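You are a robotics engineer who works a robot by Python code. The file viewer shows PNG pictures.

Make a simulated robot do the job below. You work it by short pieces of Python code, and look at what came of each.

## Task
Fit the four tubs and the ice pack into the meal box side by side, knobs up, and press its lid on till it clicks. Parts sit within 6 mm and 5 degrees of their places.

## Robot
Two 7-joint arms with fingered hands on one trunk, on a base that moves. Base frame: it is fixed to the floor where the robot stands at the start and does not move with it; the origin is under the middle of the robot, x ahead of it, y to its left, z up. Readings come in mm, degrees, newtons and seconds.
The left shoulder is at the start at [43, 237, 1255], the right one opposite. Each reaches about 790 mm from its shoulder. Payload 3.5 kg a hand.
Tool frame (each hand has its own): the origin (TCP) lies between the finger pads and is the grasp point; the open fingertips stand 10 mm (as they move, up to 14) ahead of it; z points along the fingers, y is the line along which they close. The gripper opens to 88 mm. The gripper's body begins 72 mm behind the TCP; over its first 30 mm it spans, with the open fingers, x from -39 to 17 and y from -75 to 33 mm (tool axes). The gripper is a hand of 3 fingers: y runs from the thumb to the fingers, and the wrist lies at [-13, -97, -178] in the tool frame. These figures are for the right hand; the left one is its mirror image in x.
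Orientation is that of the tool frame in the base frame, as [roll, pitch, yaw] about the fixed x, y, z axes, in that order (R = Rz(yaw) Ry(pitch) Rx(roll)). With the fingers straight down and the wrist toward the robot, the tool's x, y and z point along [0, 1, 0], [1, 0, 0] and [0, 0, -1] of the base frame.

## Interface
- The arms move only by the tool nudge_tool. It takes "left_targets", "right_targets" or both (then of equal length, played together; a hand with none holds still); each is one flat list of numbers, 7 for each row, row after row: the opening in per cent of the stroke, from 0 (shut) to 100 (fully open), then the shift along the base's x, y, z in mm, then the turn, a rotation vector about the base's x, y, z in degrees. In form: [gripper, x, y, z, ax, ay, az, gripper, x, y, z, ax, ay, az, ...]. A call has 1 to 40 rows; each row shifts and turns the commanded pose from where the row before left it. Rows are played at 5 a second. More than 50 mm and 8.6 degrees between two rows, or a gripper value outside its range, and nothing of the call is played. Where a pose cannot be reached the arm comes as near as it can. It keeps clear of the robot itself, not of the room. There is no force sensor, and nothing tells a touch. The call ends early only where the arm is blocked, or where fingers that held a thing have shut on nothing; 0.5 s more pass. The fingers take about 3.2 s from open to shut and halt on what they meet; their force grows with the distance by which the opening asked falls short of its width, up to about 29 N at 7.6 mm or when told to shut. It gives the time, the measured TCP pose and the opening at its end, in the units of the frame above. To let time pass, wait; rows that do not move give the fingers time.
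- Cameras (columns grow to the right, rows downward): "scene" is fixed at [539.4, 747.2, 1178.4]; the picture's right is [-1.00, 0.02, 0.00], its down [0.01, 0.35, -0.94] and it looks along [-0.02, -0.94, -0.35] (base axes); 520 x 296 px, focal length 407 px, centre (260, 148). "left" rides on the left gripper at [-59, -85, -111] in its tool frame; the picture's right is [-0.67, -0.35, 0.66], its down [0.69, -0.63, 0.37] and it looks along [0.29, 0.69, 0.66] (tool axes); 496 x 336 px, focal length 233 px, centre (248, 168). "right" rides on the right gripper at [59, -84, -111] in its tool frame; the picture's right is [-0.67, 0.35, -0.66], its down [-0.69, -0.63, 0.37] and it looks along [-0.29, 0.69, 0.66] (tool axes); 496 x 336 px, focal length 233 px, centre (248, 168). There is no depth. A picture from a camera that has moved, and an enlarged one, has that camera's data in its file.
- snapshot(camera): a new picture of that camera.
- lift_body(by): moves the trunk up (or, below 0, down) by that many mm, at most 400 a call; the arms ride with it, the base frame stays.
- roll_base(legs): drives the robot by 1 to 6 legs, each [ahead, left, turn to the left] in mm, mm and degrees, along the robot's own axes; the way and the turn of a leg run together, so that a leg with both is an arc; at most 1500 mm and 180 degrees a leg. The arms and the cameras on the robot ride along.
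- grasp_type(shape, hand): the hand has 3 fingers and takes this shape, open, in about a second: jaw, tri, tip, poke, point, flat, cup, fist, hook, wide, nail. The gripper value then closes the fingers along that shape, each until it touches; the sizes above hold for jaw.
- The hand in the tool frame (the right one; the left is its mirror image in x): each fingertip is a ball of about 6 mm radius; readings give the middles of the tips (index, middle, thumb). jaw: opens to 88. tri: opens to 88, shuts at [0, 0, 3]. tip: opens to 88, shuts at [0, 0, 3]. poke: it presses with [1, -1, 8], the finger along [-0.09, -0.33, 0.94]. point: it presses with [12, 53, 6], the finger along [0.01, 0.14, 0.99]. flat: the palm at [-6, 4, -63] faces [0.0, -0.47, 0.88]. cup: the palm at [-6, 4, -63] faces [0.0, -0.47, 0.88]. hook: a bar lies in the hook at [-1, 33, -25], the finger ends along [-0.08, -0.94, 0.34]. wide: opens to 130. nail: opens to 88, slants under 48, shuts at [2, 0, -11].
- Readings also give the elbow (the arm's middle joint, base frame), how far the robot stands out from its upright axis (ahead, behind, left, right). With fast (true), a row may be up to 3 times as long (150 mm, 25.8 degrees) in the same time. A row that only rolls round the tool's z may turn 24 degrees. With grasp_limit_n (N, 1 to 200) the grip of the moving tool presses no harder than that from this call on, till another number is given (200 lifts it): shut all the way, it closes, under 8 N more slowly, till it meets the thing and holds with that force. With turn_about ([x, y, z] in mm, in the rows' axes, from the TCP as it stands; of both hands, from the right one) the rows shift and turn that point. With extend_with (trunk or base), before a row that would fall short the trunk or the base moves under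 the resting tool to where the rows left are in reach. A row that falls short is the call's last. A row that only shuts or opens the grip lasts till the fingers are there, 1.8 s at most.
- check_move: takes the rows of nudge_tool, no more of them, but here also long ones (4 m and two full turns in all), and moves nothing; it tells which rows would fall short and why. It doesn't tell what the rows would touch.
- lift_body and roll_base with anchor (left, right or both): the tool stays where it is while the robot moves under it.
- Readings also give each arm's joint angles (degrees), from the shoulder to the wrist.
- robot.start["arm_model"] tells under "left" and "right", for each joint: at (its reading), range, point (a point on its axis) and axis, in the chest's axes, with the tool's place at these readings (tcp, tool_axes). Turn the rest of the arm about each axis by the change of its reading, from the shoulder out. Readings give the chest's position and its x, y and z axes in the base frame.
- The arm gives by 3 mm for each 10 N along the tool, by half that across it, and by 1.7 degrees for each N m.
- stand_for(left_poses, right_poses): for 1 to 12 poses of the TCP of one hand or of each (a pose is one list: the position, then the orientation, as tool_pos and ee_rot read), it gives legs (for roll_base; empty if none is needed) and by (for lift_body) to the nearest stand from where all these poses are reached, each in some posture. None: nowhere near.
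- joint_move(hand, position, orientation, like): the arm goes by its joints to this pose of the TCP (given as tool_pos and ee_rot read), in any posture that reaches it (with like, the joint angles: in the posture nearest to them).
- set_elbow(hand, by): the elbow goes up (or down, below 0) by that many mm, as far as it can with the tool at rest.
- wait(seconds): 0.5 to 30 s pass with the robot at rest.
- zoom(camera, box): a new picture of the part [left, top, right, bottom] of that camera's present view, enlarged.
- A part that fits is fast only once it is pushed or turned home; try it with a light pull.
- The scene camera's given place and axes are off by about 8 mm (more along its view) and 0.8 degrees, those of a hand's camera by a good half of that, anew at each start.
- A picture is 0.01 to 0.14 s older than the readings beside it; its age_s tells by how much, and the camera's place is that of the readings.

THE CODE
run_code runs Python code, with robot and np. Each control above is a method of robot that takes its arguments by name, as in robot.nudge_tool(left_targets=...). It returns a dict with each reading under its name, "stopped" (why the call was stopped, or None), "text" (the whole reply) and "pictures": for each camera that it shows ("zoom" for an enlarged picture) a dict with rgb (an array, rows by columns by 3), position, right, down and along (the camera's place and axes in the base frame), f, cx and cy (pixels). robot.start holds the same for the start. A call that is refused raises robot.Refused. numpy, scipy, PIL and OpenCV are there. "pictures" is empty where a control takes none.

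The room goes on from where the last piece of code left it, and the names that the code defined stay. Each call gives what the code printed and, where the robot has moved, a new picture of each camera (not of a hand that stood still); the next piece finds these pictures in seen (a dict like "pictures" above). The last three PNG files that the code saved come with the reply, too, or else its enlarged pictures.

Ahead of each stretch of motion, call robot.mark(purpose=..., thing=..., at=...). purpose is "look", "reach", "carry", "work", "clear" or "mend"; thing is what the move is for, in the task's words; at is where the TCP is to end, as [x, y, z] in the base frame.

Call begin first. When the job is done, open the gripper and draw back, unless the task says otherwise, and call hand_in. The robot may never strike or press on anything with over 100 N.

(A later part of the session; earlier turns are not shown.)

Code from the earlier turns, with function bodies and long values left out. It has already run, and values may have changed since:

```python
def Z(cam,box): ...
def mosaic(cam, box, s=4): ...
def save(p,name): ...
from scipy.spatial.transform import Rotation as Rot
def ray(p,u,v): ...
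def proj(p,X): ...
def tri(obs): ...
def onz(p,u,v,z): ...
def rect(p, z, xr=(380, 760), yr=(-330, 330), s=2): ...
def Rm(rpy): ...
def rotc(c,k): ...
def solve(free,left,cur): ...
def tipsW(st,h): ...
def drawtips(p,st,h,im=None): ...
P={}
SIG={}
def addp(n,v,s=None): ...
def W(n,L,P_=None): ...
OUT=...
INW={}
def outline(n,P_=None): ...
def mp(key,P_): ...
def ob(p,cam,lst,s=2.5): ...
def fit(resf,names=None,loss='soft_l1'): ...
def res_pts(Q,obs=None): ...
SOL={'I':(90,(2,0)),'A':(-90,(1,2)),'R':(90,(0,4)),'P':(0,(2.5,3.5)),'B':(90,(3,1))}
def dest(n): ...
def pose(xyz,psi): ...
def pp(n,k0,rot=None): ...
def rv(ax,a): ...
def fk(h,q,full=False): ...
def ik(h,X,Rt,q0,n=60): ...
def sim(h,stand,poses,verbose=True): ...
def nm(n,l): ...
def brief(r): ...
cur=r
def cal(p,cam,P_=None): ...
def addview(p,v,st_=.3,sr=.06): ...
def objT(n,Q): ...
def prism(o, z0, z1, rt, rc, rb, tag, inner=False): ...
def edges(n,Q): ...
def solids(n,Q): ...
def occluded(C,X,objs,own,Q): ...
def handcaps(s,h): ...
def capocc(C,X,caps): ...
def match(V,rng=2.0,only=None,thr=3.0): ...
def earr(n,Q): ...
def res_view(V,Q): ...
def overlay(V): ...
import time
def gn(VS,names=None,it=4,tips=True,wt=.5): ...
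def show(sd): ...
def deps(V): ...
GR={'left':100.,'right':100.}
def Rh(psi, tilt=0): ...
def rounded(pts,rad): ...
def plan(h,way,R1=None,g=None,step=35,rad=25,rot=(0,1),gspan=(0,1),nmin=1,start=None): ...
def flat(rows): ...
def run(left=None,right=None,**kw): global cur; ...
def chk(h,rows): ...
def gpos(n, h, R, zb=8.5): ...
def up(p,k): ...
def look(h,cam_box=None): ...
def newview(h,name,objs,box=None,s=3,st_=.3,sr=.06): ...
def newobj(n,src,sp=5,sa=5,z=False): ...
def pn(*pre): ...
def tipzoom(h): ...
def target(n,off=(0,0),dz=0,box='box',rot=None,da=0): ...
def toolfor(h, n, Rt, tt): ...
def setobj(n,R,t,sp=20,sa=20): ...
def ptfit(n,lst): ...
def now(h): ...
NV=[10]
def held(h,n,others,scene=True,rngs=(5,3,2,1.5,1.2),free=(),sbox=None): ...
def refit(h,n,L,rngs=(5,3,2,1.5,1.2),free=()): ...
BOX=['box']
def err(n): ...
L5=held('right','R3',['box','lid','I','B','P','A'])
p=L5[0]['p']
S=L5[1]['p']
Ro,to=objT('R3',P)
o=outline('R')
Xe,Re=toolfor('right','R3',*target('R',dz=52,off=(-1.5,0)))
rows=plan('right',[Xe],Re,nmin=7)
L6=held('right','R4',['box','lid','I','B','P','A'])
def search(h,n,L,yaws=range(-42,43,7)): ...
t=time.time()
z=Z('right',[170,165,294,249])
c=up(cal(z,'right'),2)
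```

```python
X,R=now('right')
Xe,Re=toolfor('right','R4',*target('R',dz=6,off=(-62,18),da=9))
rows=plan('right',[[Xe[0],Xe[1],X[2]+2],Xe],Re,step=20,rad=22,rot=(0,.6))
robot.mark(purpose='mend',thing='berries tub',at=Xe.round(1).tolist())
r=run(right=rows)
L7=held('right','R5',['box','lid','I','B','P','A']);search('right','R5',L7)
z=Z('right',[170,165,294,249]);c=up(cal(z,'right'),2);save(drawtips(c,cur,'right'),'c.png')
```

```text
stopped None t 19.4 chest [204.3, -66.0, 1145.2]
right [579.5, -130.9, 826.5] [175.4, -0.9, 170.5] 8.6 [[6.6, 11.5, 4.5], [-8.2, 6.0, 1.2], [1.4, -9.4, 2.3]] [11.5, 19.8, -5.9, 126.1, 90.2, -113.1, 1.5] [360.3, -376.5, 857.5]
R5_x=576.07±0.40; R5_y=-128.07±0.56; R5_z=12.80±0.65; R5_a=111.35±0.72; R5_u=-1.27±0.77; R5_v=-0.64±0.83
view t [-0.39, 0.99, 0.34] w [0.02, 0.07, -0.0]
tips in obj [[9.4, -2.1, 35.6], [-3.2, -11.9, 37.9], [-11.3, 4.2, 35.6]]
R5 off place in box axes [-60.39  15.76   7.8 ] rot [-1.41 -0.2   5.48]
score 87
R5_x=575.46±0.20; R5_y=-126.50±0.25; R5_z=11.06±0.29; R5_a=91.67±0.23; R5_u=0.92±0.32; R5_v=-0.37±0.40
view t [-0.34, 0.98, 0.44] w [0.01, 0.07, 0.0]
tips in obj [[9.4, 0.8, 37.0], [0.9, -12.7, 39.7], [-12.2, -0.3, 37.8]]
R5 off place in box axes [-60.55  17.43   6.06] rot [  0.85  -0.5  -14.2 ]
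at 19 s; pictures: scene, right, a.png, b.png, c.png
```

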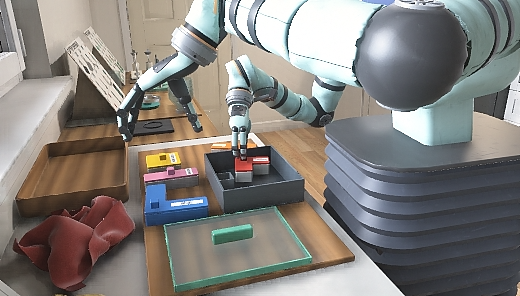

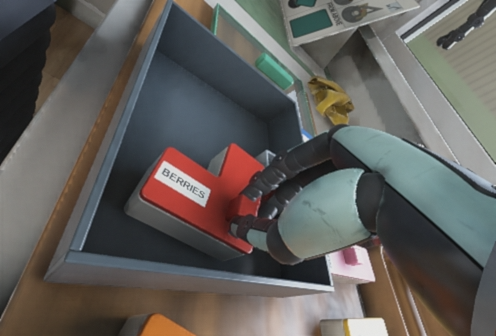

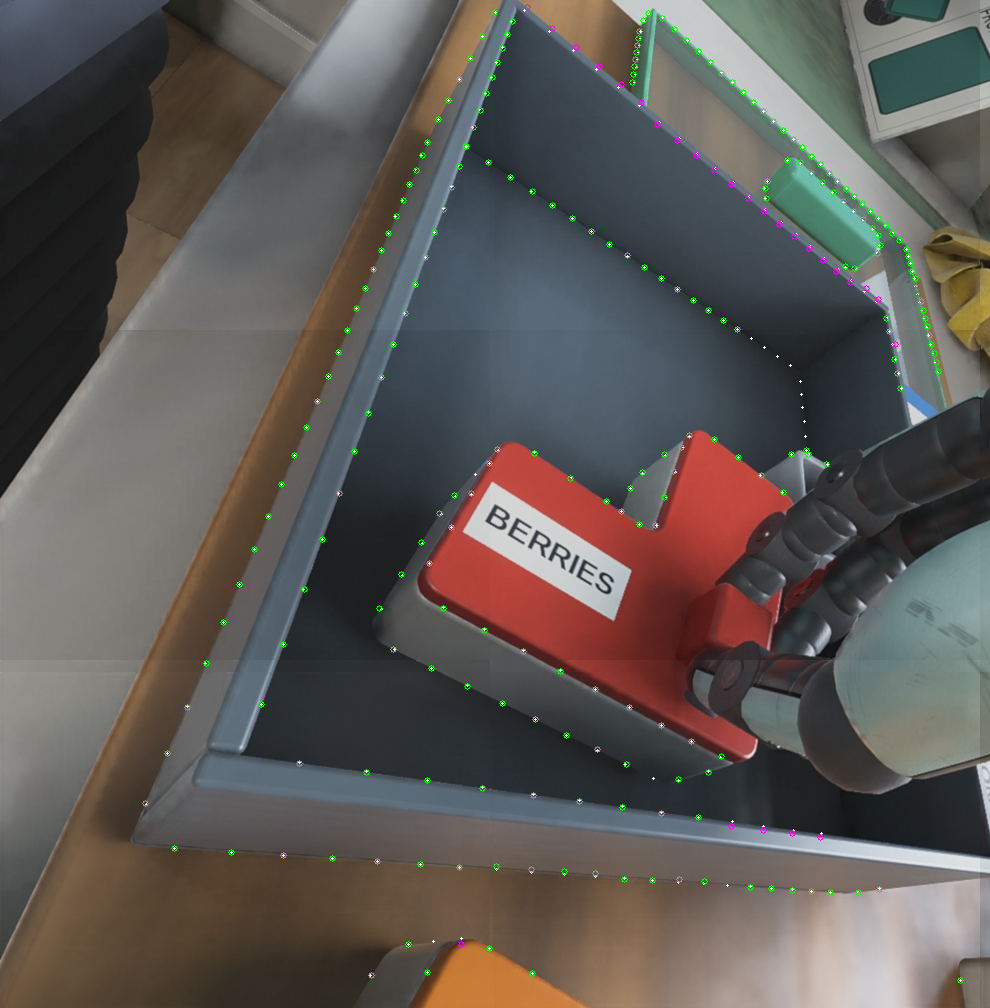

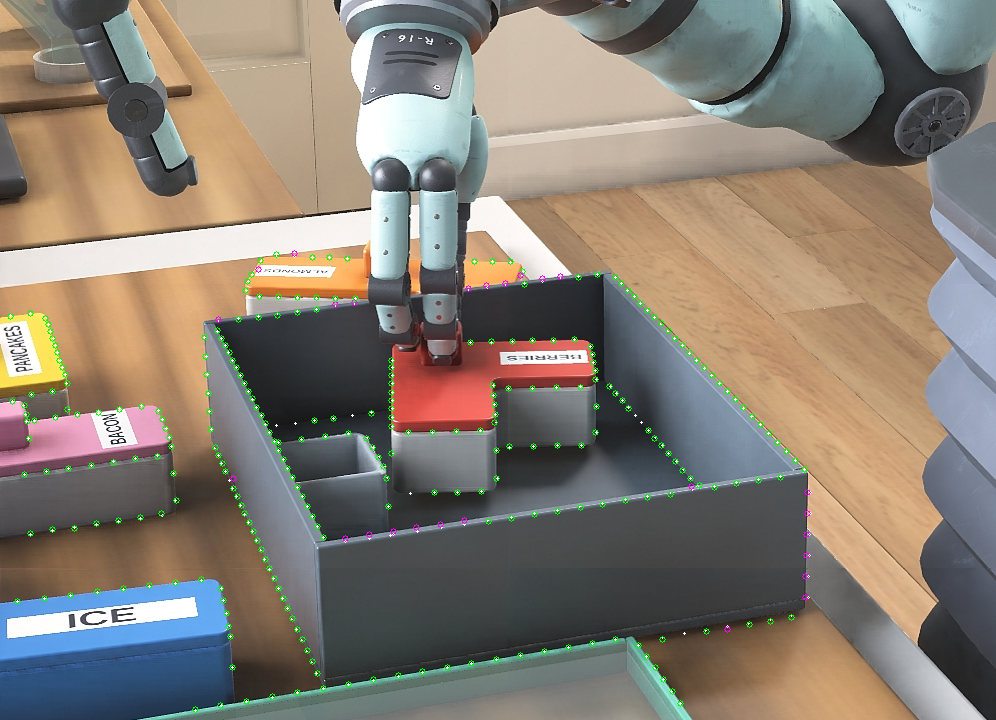

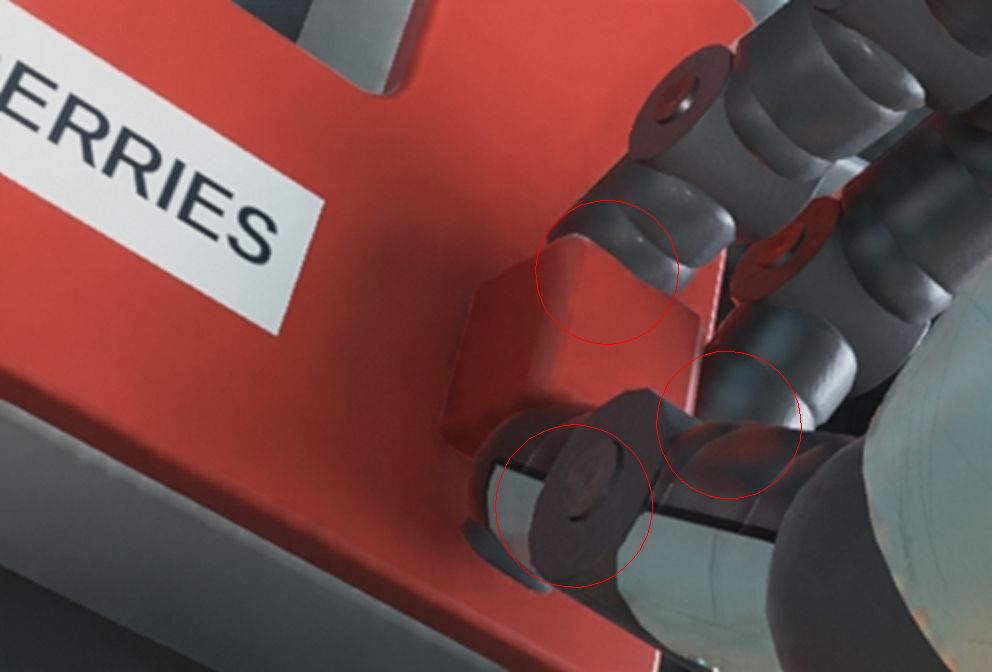

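```python
robot.mark(purpose='mend',thing='berries tub',at=now('right')[0].round(1).tolist())
ims=[]
r=run(right=[[0,0,0,0,0,0,0]],grasp_limit_n=7);ims.append(Z('right',[110,130,310,266])['rgb'])
for i in range(2):
    r=robot.wait(seconds=.5);cur={**cur,**r};print(r['clock'],r['right_finger_gap'],r['right_fingertips']);ims.append(Z('right',[110,130,310,266])['rgb'])
save(np.hstack(ims),'a.png')
```

```text
stopped None t 20.1 chest [204.4, -66.0, 1145.2]
right [579.6, -131.0, 826.7] [175.4, -0.9, 170.5] 9.9 [[4.6, 12.6, 3.4], [-8.6, 7.5, 2.0], [2.2, -11.1, 2.1]] [11.5, 19.8, -5.8, 126.2, 90.3, -113.2, 1.6] [361.7, -377.7, 854.7]
20.6 9.7 [[3.6, 12.2, 3.3], [-8.6, 7.5, 2.0], [0.8, -10.9, 2.8]]
21.1 9.6 [[4.7, 12.3, 3.3], [-8.9, 8.3, 1.6], [0.8, -10.9, 2.8]]
at 21 s; pictures: scene, a.png
```

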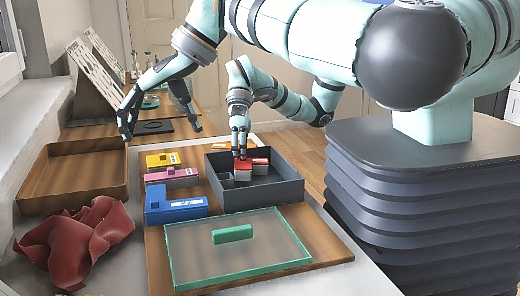

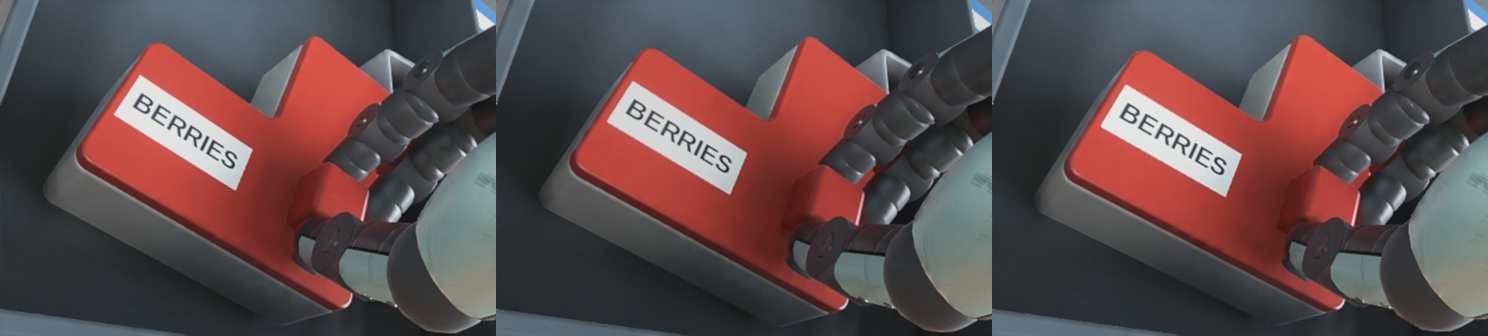

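```python
OTH=['box','lid','I','B','P','A']
L=held('right','R6',OTH);search('right','R6',L,range(-14,15,7))
Xe,Re=toolfor('right','R6',*target('R',dz=2,off=(-47,1.5),da=-1))
print(Xe,Rot.from_matrix(Re).as_euler('xyz',degrees=True))
```

```text
R6_x=578.21±0.21; R6_y=-125.99±0.25; R6_z=10.85±0.29; R6_a=91.18±0.25; R6_u=3.96±0.33; R6_v=-2.98±0.42
view t [-0.33, 0.93, 0.31] w [-0.0, 0.08, -0.0]
tips in obj [[11.2, -0.4, 38.2], [4.7, -13.1, 39.1], [-12.4, 0.1, 38.4]]
R6 off place in box axes [-57.76  17.17   5.85] rot [  3.48  -3.55 -14.67]
score 82
R6_x=578.20±0.21; R6_y=-126.00±0.25; R6_z=10.86±0.29; R6_a=91.17±0.24; R6_u=3.96±0.33; R6_v=-3.00±0.41
view t [-0.32, 0.93, 0.31] w [-0.0, 0.08, 0.0]
tips in obj [[11.2, -0.4, 38.2], [4.7, -13.1, 39.1], [-12.4, 0.1, 38.4]]
R6 off place in box axes [-57.78  17.16   5.86] rot [  3.48  -3.56 -14.69]
[ 596.09 -139.16  822.91] [ 179.8    -3.2  -175.95]
at 21 s; pictures: a.png, b.png
```

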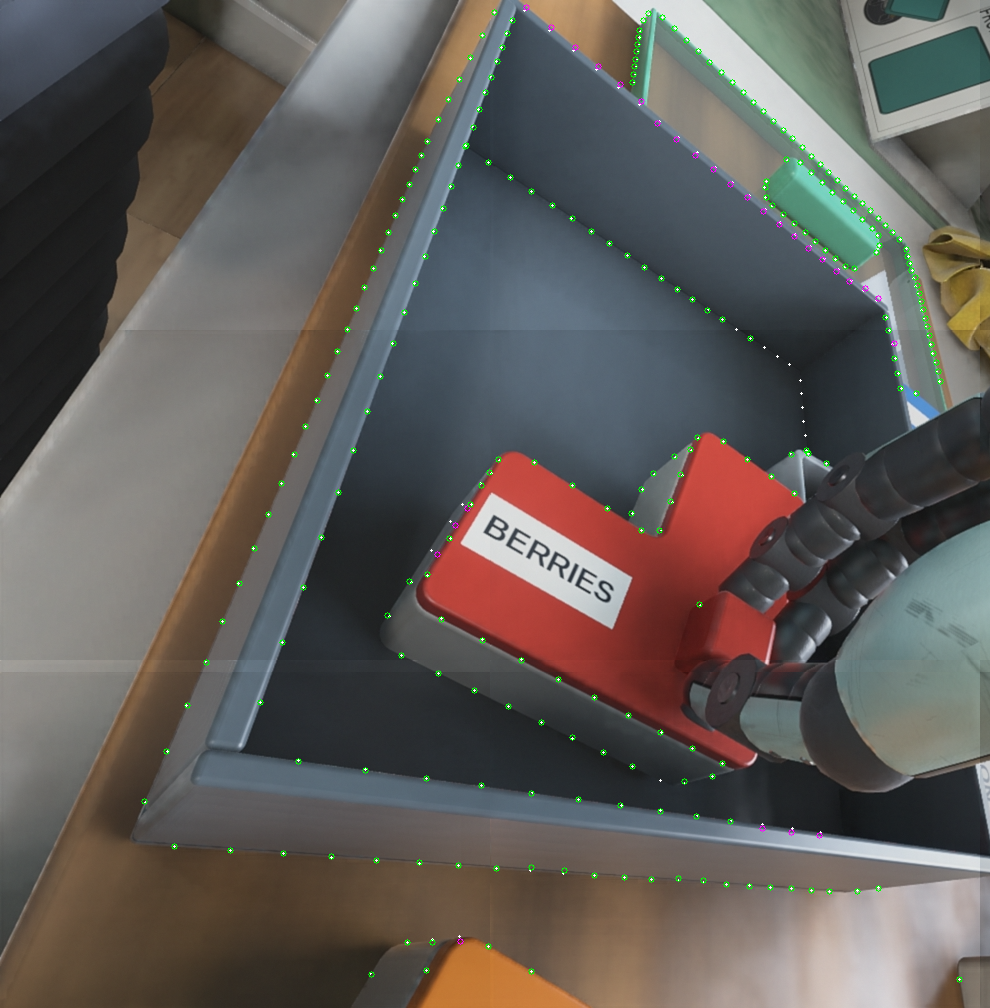

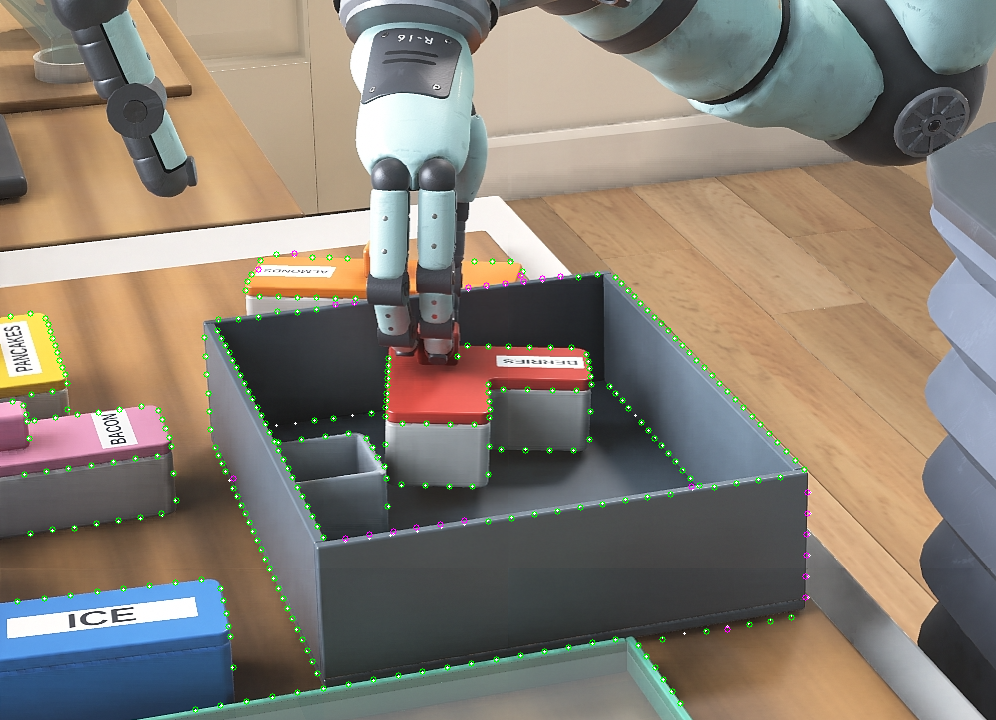

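```python
Xe,Re=toolfor('right','R6',*target('R',dz=1,off=(-47,2),da=-1))
robot.mark(purpose='mend',thing='berries tub',at=Xe.round(1).tolist())
r=run(right=plan('right',[Xe+[0,0,2.5],Xe],Re,nmin=6,rad=6))
L=held('right','R7',OTH);search('right','R7',L,range(-14,15,7))
```

```text
stopped None t 23.4 chest [204.5, -65.9, 1144.1]
right [595.6, -140.4, 821.8] [179.6, -3.0, -176.2] 9.7 [[4.7, 12.3, 3.3], [-8.9, 8.3, 1.6], [-0.9, -11.1, 2.3]] [20.1, 25.9, -8.7, 116.4, 103.9, -119.6, -2.5] [412.1, -390.6, 875.4]
R7_x=593.59±0.25; R7_y=-137.34±0.31; R7_z=6.45±0.32; R7_a=108.24±0.29; R7_u=0.42±0.33; R7_v=-0.08±0.46
view t [-0.42, 1.23, 0.18] w [-0.09, 0.04, 0.02]
tips in obj [[10.3, -0.1, 38.0], [3.0, -12.4, 38.9], [-13.7, 0.2, 38.7]]
R7 off place in box axes [-46.07   2.05   1.45] rot [ 0.38 -0.2   2.37]
score 65
R7_x=593.56±0.25; R7_y=-137.35±0.31; R7_z=6.44±0.32; R7_a=108.22±0.29; R7_u=0.43±0.33; R7_v=-0.06±0.46
view t [-0.42, 1.23, 0.18] w [-0.09, 0.04, 0.02]
tips in obj [[10.3, -0.1, 38.0], [3.1, -12.4, 38.9], [-13.7, 0.2, 38.7]]
R7 off place in box axes [-46.1    2.05   1.44] rot [ 0.4  -0.18  2.35]
at 23 s; pictures: scene, right, a.png, b.png
```

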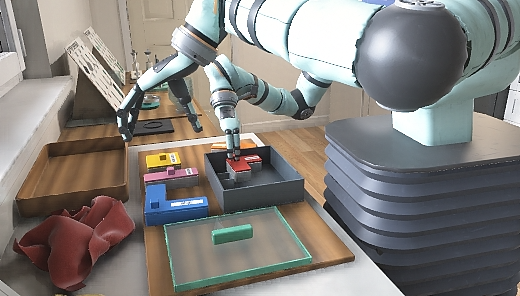

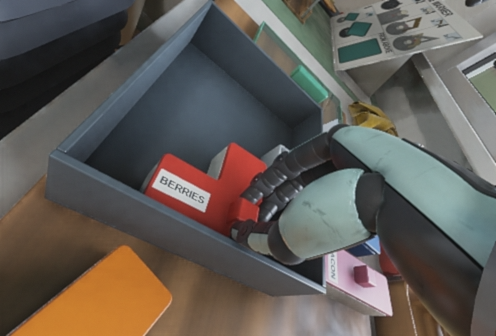

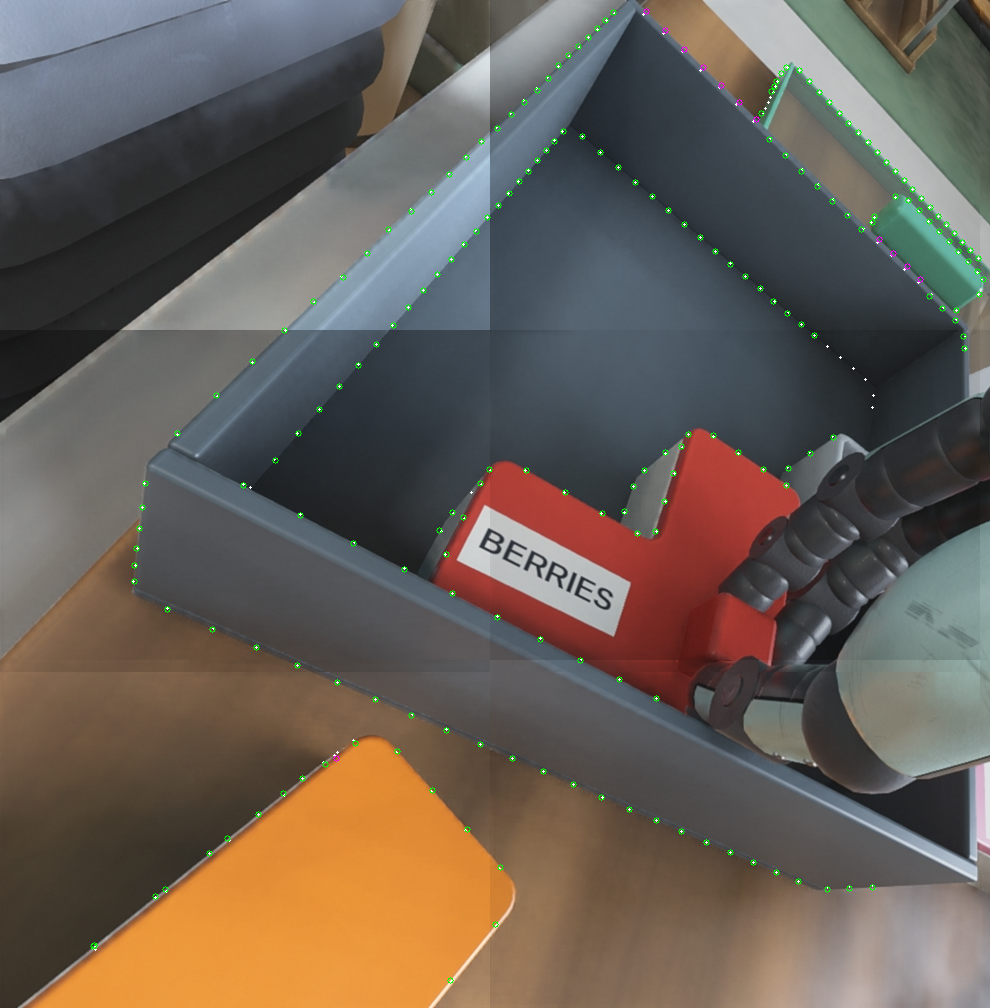

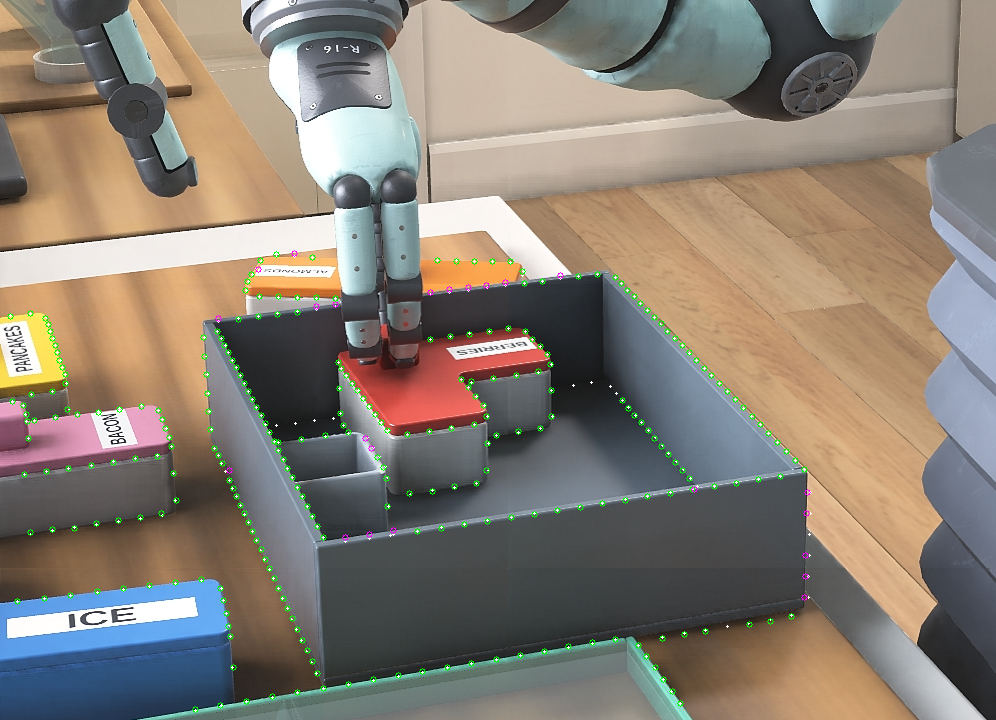

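```python
X1,Re=toolfor('right','R7',*target('R',dz=1.4,off=(-43,.5)))
X2,Re=toolfor('right','R7',*target('R',dz=1.4,off=(-32,.5)))
robot.mark(purpose='carry',thing='berries tub',at=toolfor('right','R7',*target('R',dz=1))[0].round(1).tolist())
r=run(right=plan('right',[X1,X2],Re,nmin=5,rad=2,rot=(0,.25)))
newobj('box1','box',3,3)
OTH=['box1','lid','I','B','P','A'];BOX[0]='box1'
L=held('right','R8',OTH,free=['box1']);print([round(P['box_'+k],2) for k in 'xya'])
```

```text
stopped None t 24.8 chest [204.2, -66.2, 1144.1]
right [611.8, -138.2, 820.1] [-179.8, -3.1, -178.1] 9.9 [[4.7, 12.3, 3.3], [-8.9, 8.3, 1.6], [-0.9, -11.2, 1.8]] [22.0, 25.7, -8.8, 113.9, 102.2, -118.7, -2.0] [423.7, -385.2, 881.2]
box1_x=560.96±0.09; box1_y=-68.71±0.19; box1_a=16.45±0.07; R8_x=607.37±0.24; R8_y=-135.91±0.33; R8_z=5.82±0.32; R8_a=110.34±0.29; R8_u=0.22±0.33; R8_v=0.40±0.45
view t [-0.22, 0.79, 0.11] w [0.01, 0.04, 0.07]
tips in obj [[10.9, -1.7, 37.3], [2.8, -13.4, 38.4], [-13.2, 0.3, 38.7]]
R8 off place in box axes [-34.52   2.4    0.82] rot [0.34 0.31 3.89]
[558.88, -66.17, 15.87]
at 25 s; pictures: scene, right, a.png, b.png
```

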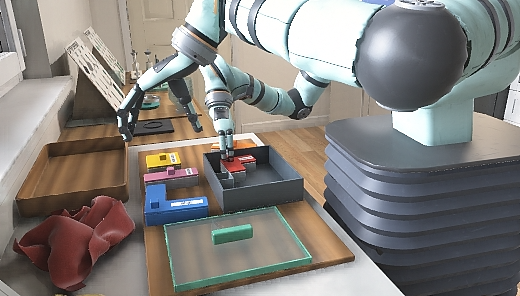

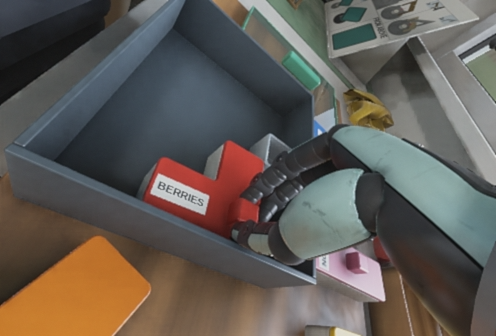

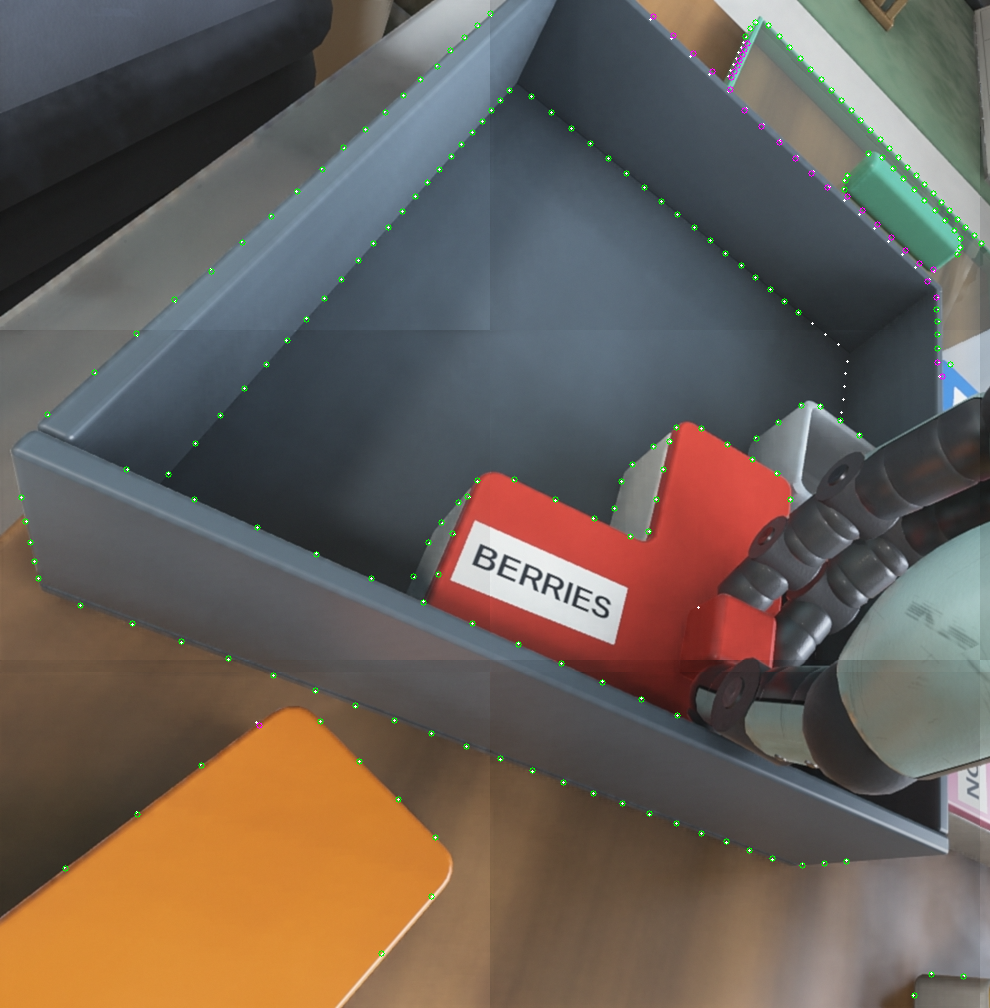

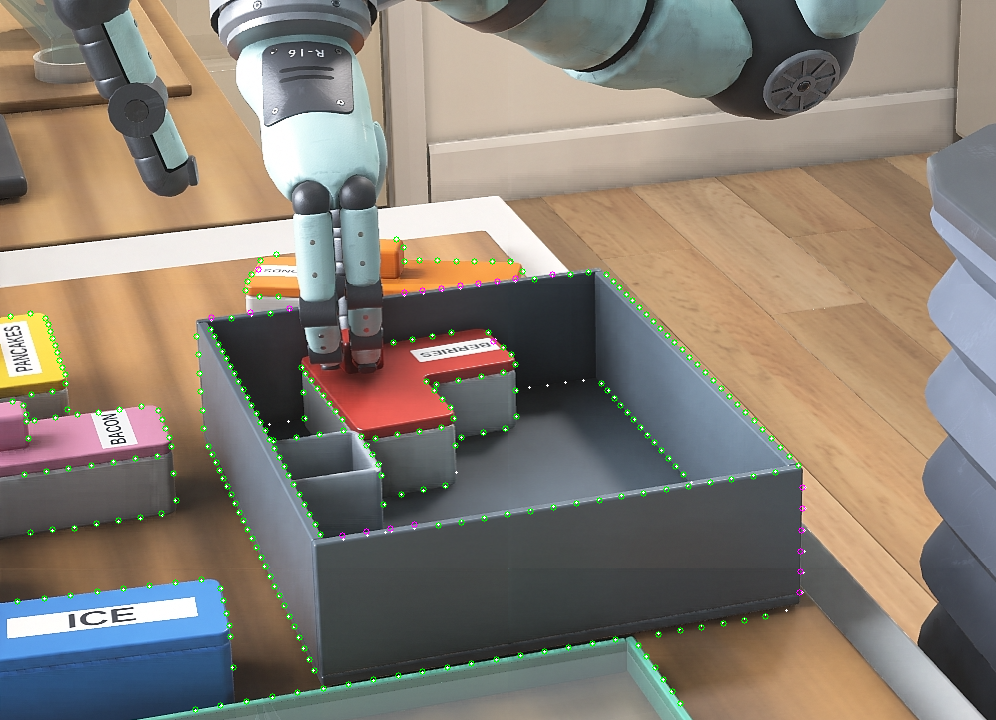

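```python
Rb,tb=objT(BOX[0],P);Ro,to=objT('R8',P);X,R=now('right')
Rp=Rh(P['box1_a']+76)
Xp=to+Rb@[-14.1,10.9,0];Xp[2]=822.3
robot.mark(purpose='mend',thing='berries tub',at=Xp.round(1).tolist())
d1=Rb@[.5,2,0];d2=Rb@[.5,2,1]
rows=[[21,*d1,0,0,0],[21,*d2,0,0,0]];GR['right']=21;Xs=X+d1+d2
rows+=plan('right',[Xs+[0,0,17],Xp+[0,0,16],Xp],Rp,g=3,rad=6,nmin=8,gspan=(.35,.8),rot=(.3,.8),start=(Xs,R))
r=run(right=rows)
def settle(h,names,others,scene=True,rngs=(4,3,2,1.5,1.2),sbox=None):
    # refit resting things (x,y,heading) from the present pictures
    NV[0]+=1;v=f'v{NV[0]}'
    for n in names:
        for k in 'xya': SIG[f'{n}_{k}']=(P[f'{n}_{k}'],5)
    L=[]
    if h: L.append(newview(h,v,others+names,st_=.6,sr=.1))
    if scene: L.append(dict(p=mosaic('scene',sbox or [170,100,336,220],6),cam='scene',objs=others+names,caps=handcaps(cur,'right')+handcaps(cur,'left')))
    fr=[f'{n}_{k}' for n in names for k in 'xya']
    for rng in rngs:
        for V in L: match(V,rng)
        sd=gn(L,fr+pn(v),tips=False,it=3)
    show(sd)
    for n in names:
        if n[0] in SOL: err(n)
    for V,f in zip(L,('a.png','b.png')): save(overlay(V),f)
    return L
newobj('Rin','R8');addp('Rin_z',5.5,1)
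L=settle('right',['box1','Rin'],['lid','I','B','P','A'])
X,R=now('right');Ro,to=objT('Rin',P);Rb,tb=objT('box1',P);print((X+np.array(cur['right_fingertips'])@R.T-to)@Rb)
```

```text
stopped None t 27.3 chest [204.6, -66.2, 1144.2]
right [591.7, -130.1, 821.3] [179.9, -0.1, -177.9] 6.7 [[5.0, 5.7, 3.0], [-8.9, 9.8, 3.2], [0.1, -7.1, 1.7]] [18.6, 23.3, -9.4, 119.9, 98.1, -118.9, -1.7] [401.9, -379.6, 870.2]
box1_x=561.06±0.09; box1_y=-68.93±0.18; box1_a=16.42±0.06; Rin_x=607.43±0.16; Rin_y=-132.43±0.32; Rin_a=111.72±0.29
Rin off place in box axes [-33.48   5.98   0.5 ] rot [0.  0.  5.3]
[[-18.64  15.03  38.26]
 [ -4.16  15.56  38.04]
 [-17.06   1.41  39.53]]
at 27 s; pictures: scene, right, a.png, b.png
```

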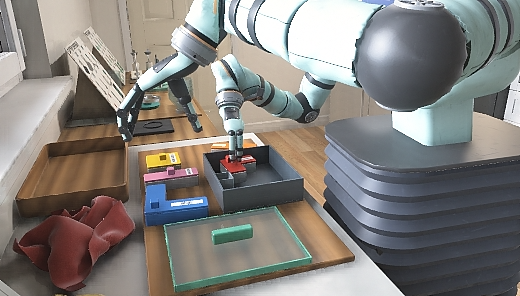

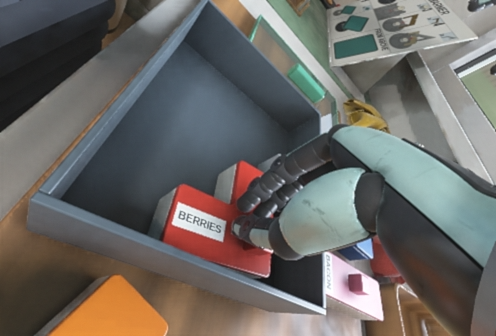

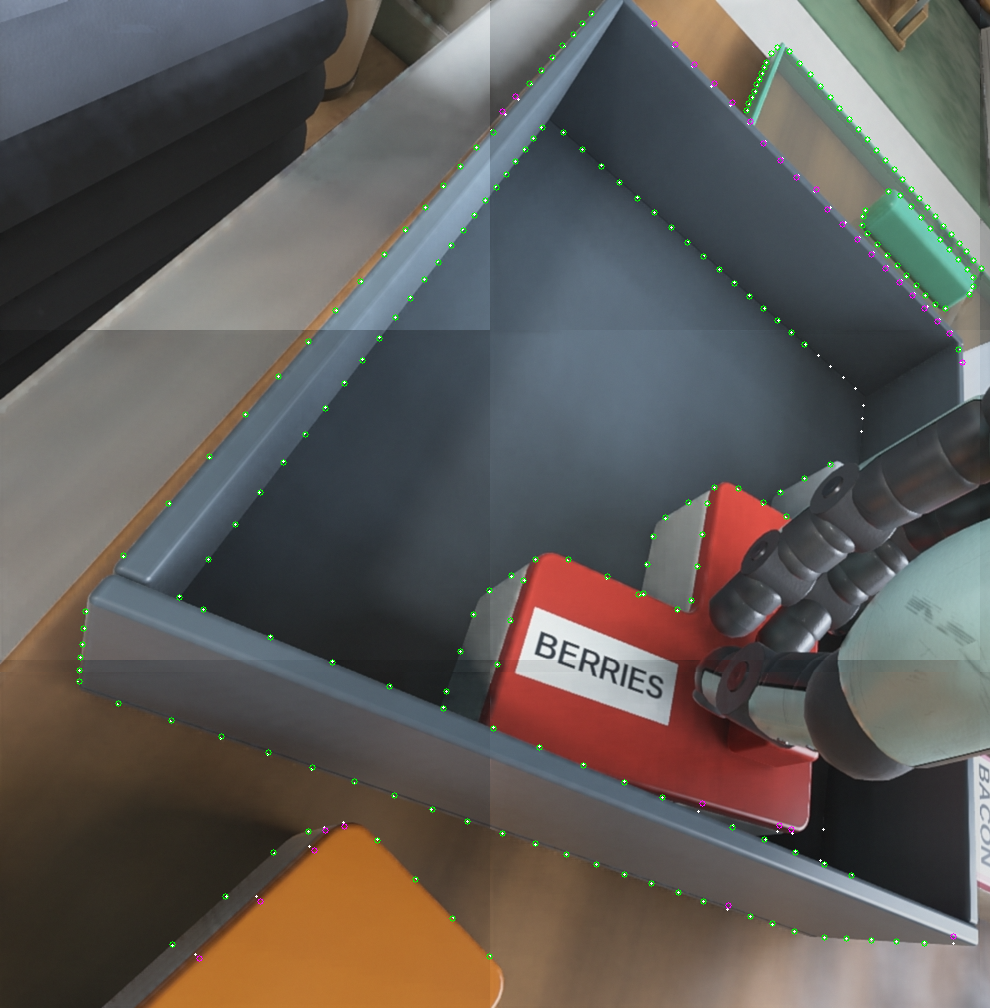

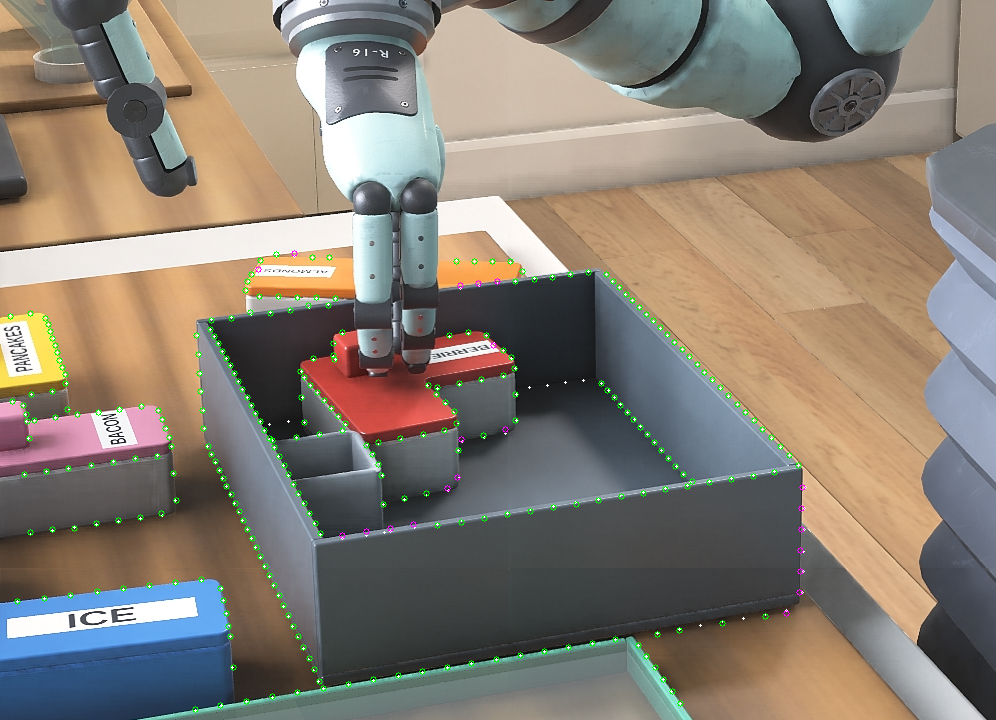

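```python
X,R=now('right')
robot.mark(purpose='work',thing='berries tub',at=(X+Rb@[40,-11,0]).round(1).tolist())
r=run(right=plan('right',[X+Rb@[0,-11,0],X+Rb@[3.5,-11.3,0]],step=5,rad=2))
def tipsrel(h,n):
    X,R=now(h);Ro,to=objT(n,P);Rb,tb=objT(BOX[0],P);T=(X+np.array(cur[h+'_fingertips'])@R.T-to)@Rb;print('tips rel',n,'in box axes',T.round(1).tolist());return T
def shiftobj(n,d,a=None):
    Rb,tb=objT(BOX[0],P);w=Rb@[d[0],d[1],0];P[n+'_x']+=w[0];P[n+'_y']+=w[1]
    if a is not None: P[n+'_a']+=a
shiftobj('Rin',(0,-7.5),-4)
L=settle('right',['box1','Rin'],['lid','I','B','P','A']);T=tipsrel('right','Rin')
```

```text
stopped None t 28.6 chest [204.5, -65.9, 1144.1]
right [597.2, -139.3, 821.3] [179.9, -0.1, -177.9] 3.3 [[4.0, 6.7, 2.3], [-9.8, 8.2, 3.6], [-0.4, -8.5, 1.9]] [18.5, 24.7, -8.1, 119.0, 99.6, -118.6, -3.0] [404.3, -386.6, 873.0]
box1_x=564.64±0.09; box1_y=-73.90±0.19; box1_a=16.71±0.06; Rin_x=611.20±0.15; Rin_y=-141.36±0.34; Rin_a=110.21±0.30
Rin off place in box axes [-34.8   2.    0.5] rot [0.  0.  3.5]
tips rel Rin in box axes [[-15.1, 14.0, 39.5], [-1.3, 12.0, 38.2], [-14.6, -1.8, 39.9]]
at 29 s; pictures: scene, right, a.png, b.png
```

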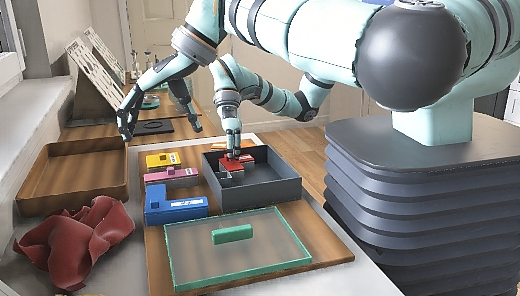

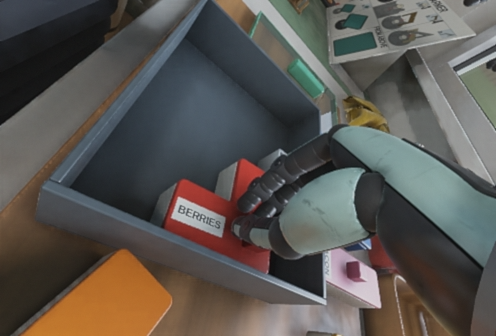

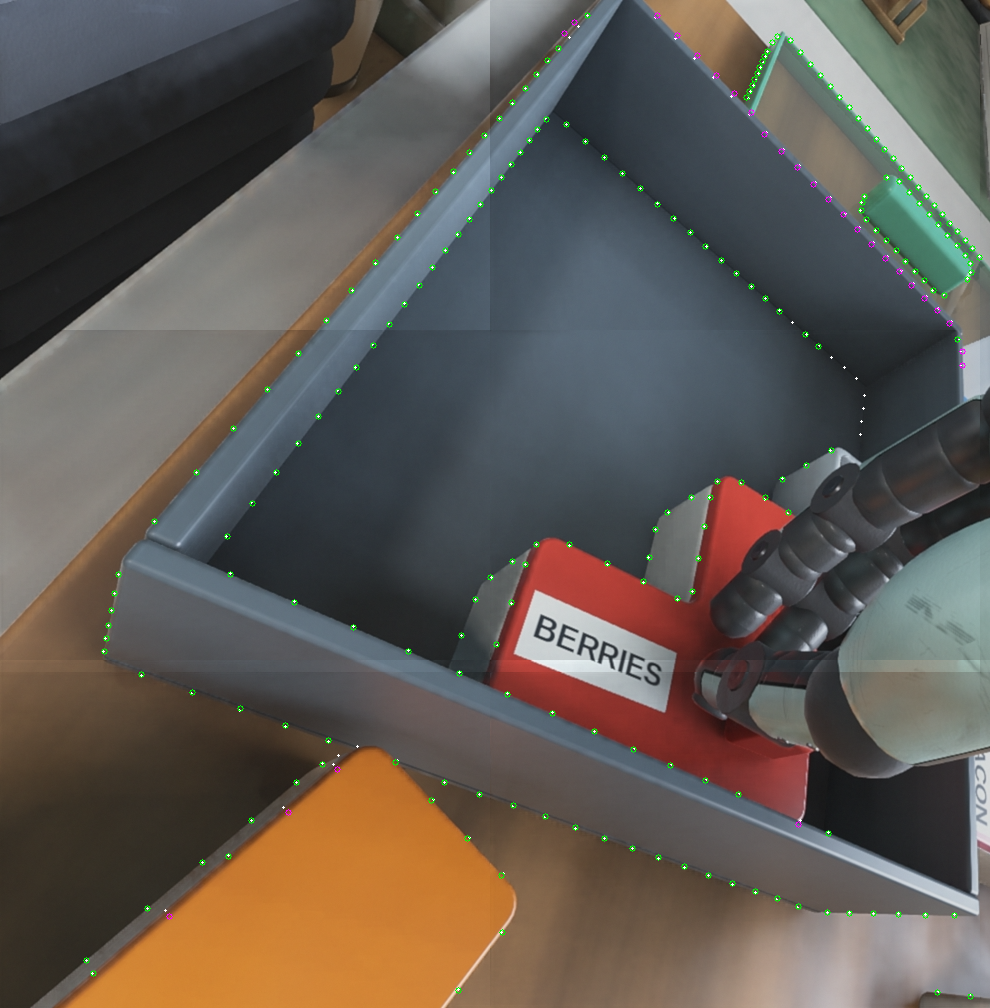

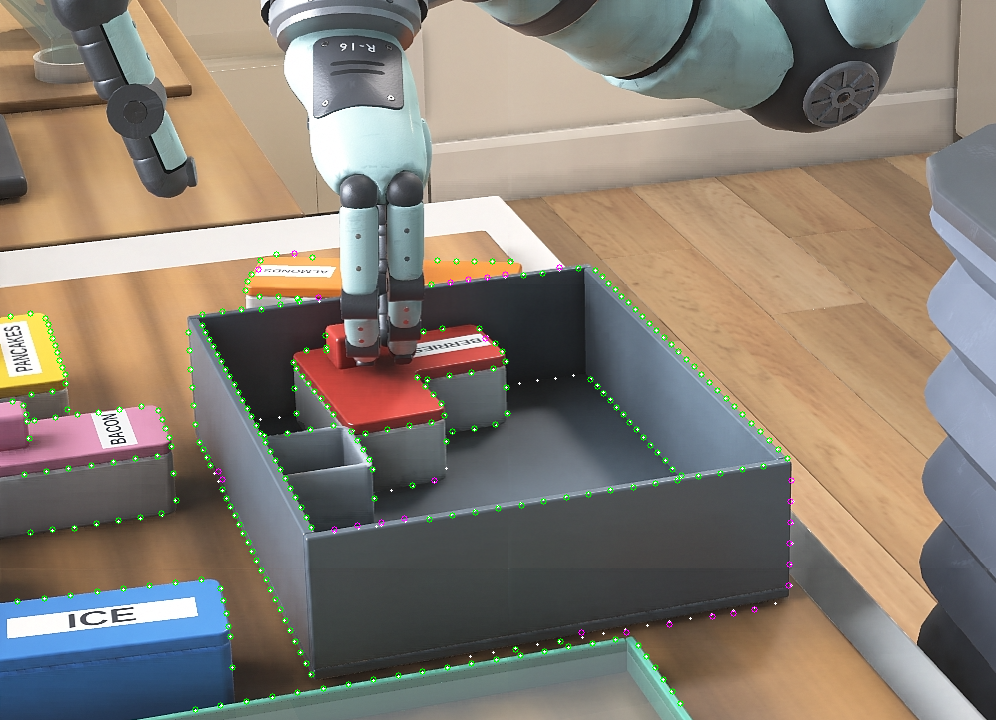

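```python
Rb,tb=objT(BOX[0],P);X,R=now('right')
robot.mark(purpose='mend',thing='berries tub',at=(X+Rb@[-7,-4,0]).round(1).tolist())
r=run(right=plan('right',[X+Rb@[-7,-4,0]],step=3))
shiftobj('Rin',(-5,-3.5),-3)
L=settle('right',['box1','Rin'],['lid','I','B','P','A']);T=tipsrel('right','Rin')
def corners(n):
    Rb,tb=objT(BOX[0],P);Ro,to=objT(n,P);o=OUT[n[0]]*40+INW[n[0]]
    return ((np.c_[o,np.zeros(len(o))]@Ro.T+to-tb)@Rb)
print(corners('Rin').round(1).tolist())
```

```text
stopped None t 29.6 chest [204.6, -66.1, 1144.2]
right [591.7, -145.2, 821.0] [179.9, -0.1, -177.9] 4.0 [[4.0, 6.7, 2.3], [-9.4, 7.2, 3.0], [-0.4, -8.5, 1.9]] [17.3, 25.5, -7.7, 120.3, 100.1, -118.4, -3.2] [395.5, -394.3, 872.8]
box1_x=564.95±0.09; box1_y=-75.14±0.21; box1_a=16.49±0.06; Rin_x=608.01±0.15; Rin_y=-147.59±0.36; Rin_a=106.49±0.30
Rin off place in box axes [-39.27  -1.69   0.5 ] rot [ 0.  0. -0.]
tips rel Rin in box axes [[-17.2, 14.6, 39.0], [-4.1, 11.7, 38.3], [-16.7, -1.3, 39.4]]
[[1.7, -22.7, 5.5], [1.7, -62.7, 5.5], [-38.3, -62.7, 5.5], [-38.3, -100.7, 5.5], [39.7, -100.7, 5.5], [39.7, -22.7, 5.5]]
at 30 s; pictures: scene, right, a.png, b.png
```

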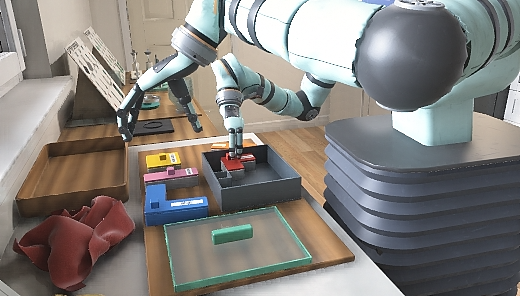

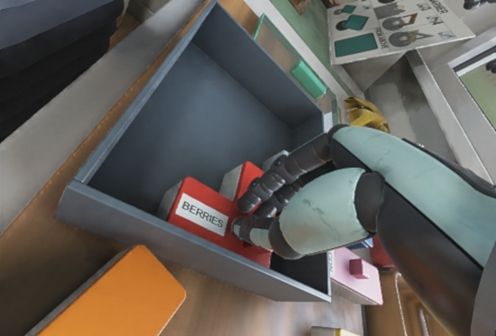

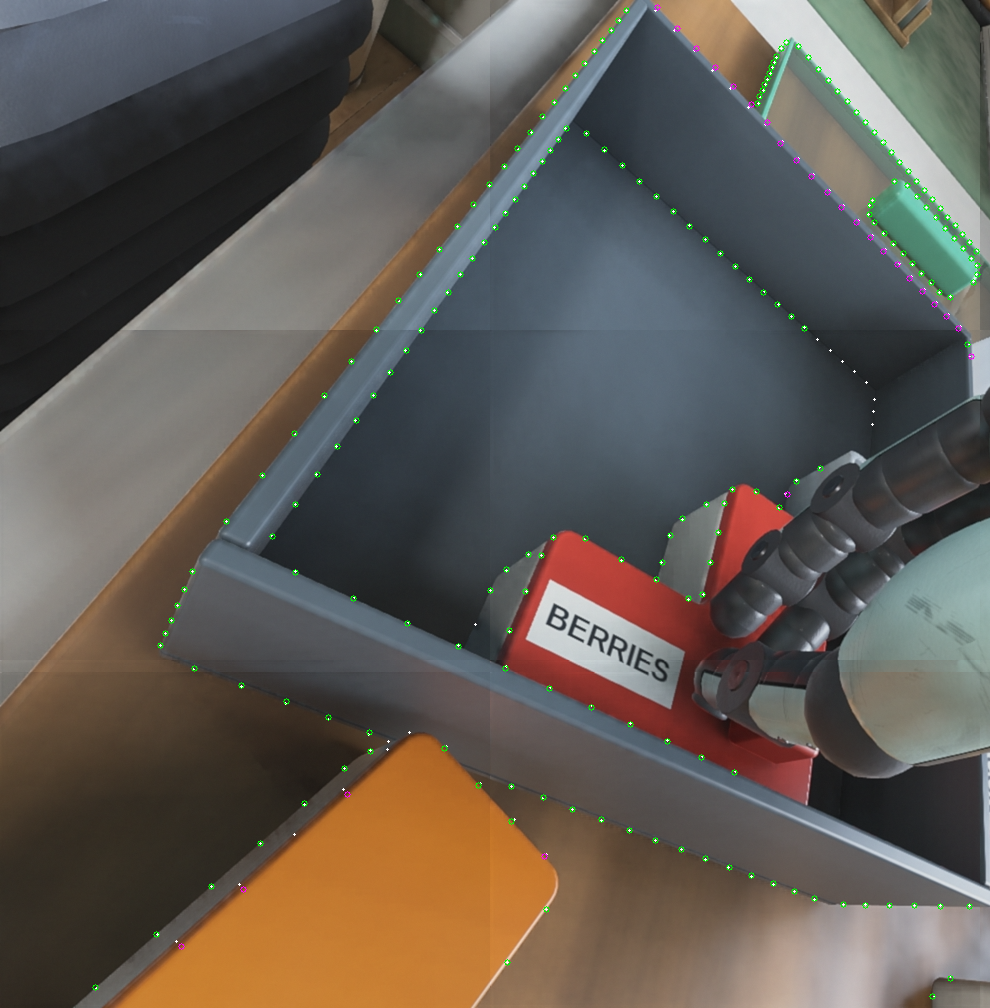

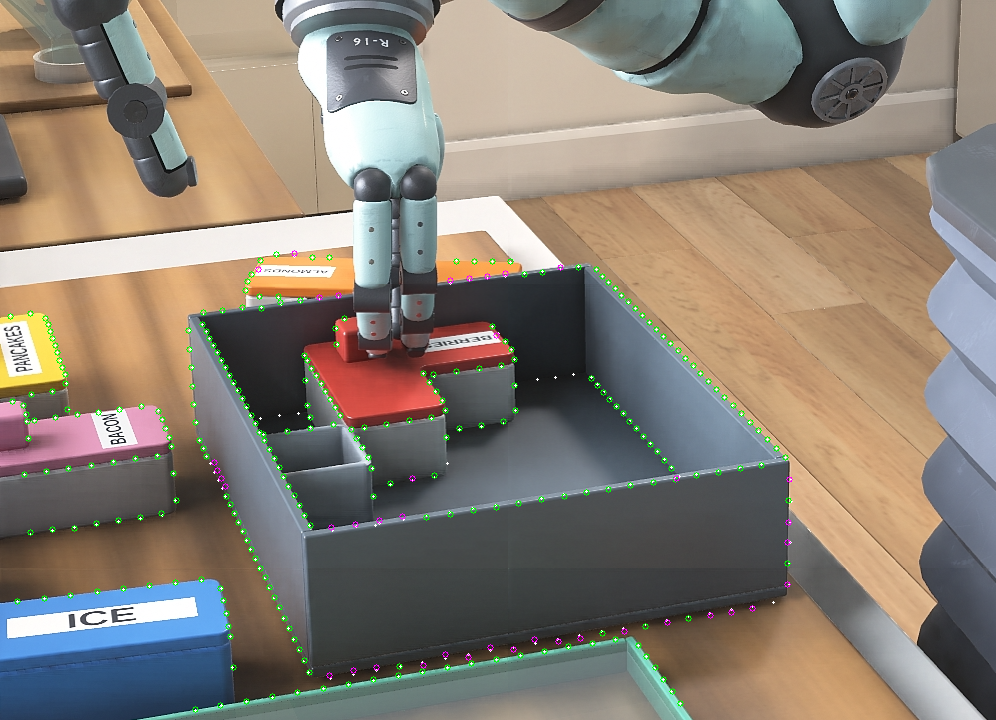

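```python
Rb,tb=objT(BOX[0],P);X,R=now('right');b0=tb.copy()
robot.mark(purpose='work',thing='berries tub',at=(X+Rb@[45,.8,0]).round(1).tolist())
r=run(right=plan('right',[X+Rb@[1.5,.9,0],X+Rb@[17,.9,0]],step=7,rad=1))
shiftobj('Rin',(12.5,0))
L=settle('right',['box1','Rin'],['lid','I','B','P','A'],rngs=(7,5,3,2,1.5,1.2));T=tipsrel('right','Rin')
print(objT('box1',P)[1]-b0,corners('Rin').round(1).tolist())
```

```text
stopped None t 30.8 chest [204.4, -66.1, 1144.6]
right [607.4, -139.6, 820.8] [179.9, -0.1, -177.9] 3.3 [[4.0, 6.7, 2.3], [-9.0, 7.2, 2.7], [-0.4, -8.5, 1.9]] [19.8, 24.2, -7.5, 116.7, 99.8, -119.0, -4.1] [409.8, -384.3, 873.8]
box1_x=564.89±0.09; box1_y=-74.88±0.19; box1_a=16.52±0.06; Rin_x=620.73±0.15; Rin_y=-143.41±0.36; Rin_a=106.51±0.29
Rin off place in box axes [-25.95  -1.57   0.5 ] rot [ 0.    0.   -0.02]
tips rel Rin in box axes [[-14.3, 15.4, 38.3], [-1.6, 12.6, 37.9], [-13.8, -0.4, 38.7]]
[-0.07  0.26  0.  ] [[15.1, -22.6, 5.5], [15.1, -62.6, 5.5], [-24.9, -62.6, 5.5], [-25.0, -100.6, 5.5], [53.0, -100.6, 5.5], [53.1, -22.6, 5.5]]
at 31 s; pictures: scene, right, a.png, b.png
```

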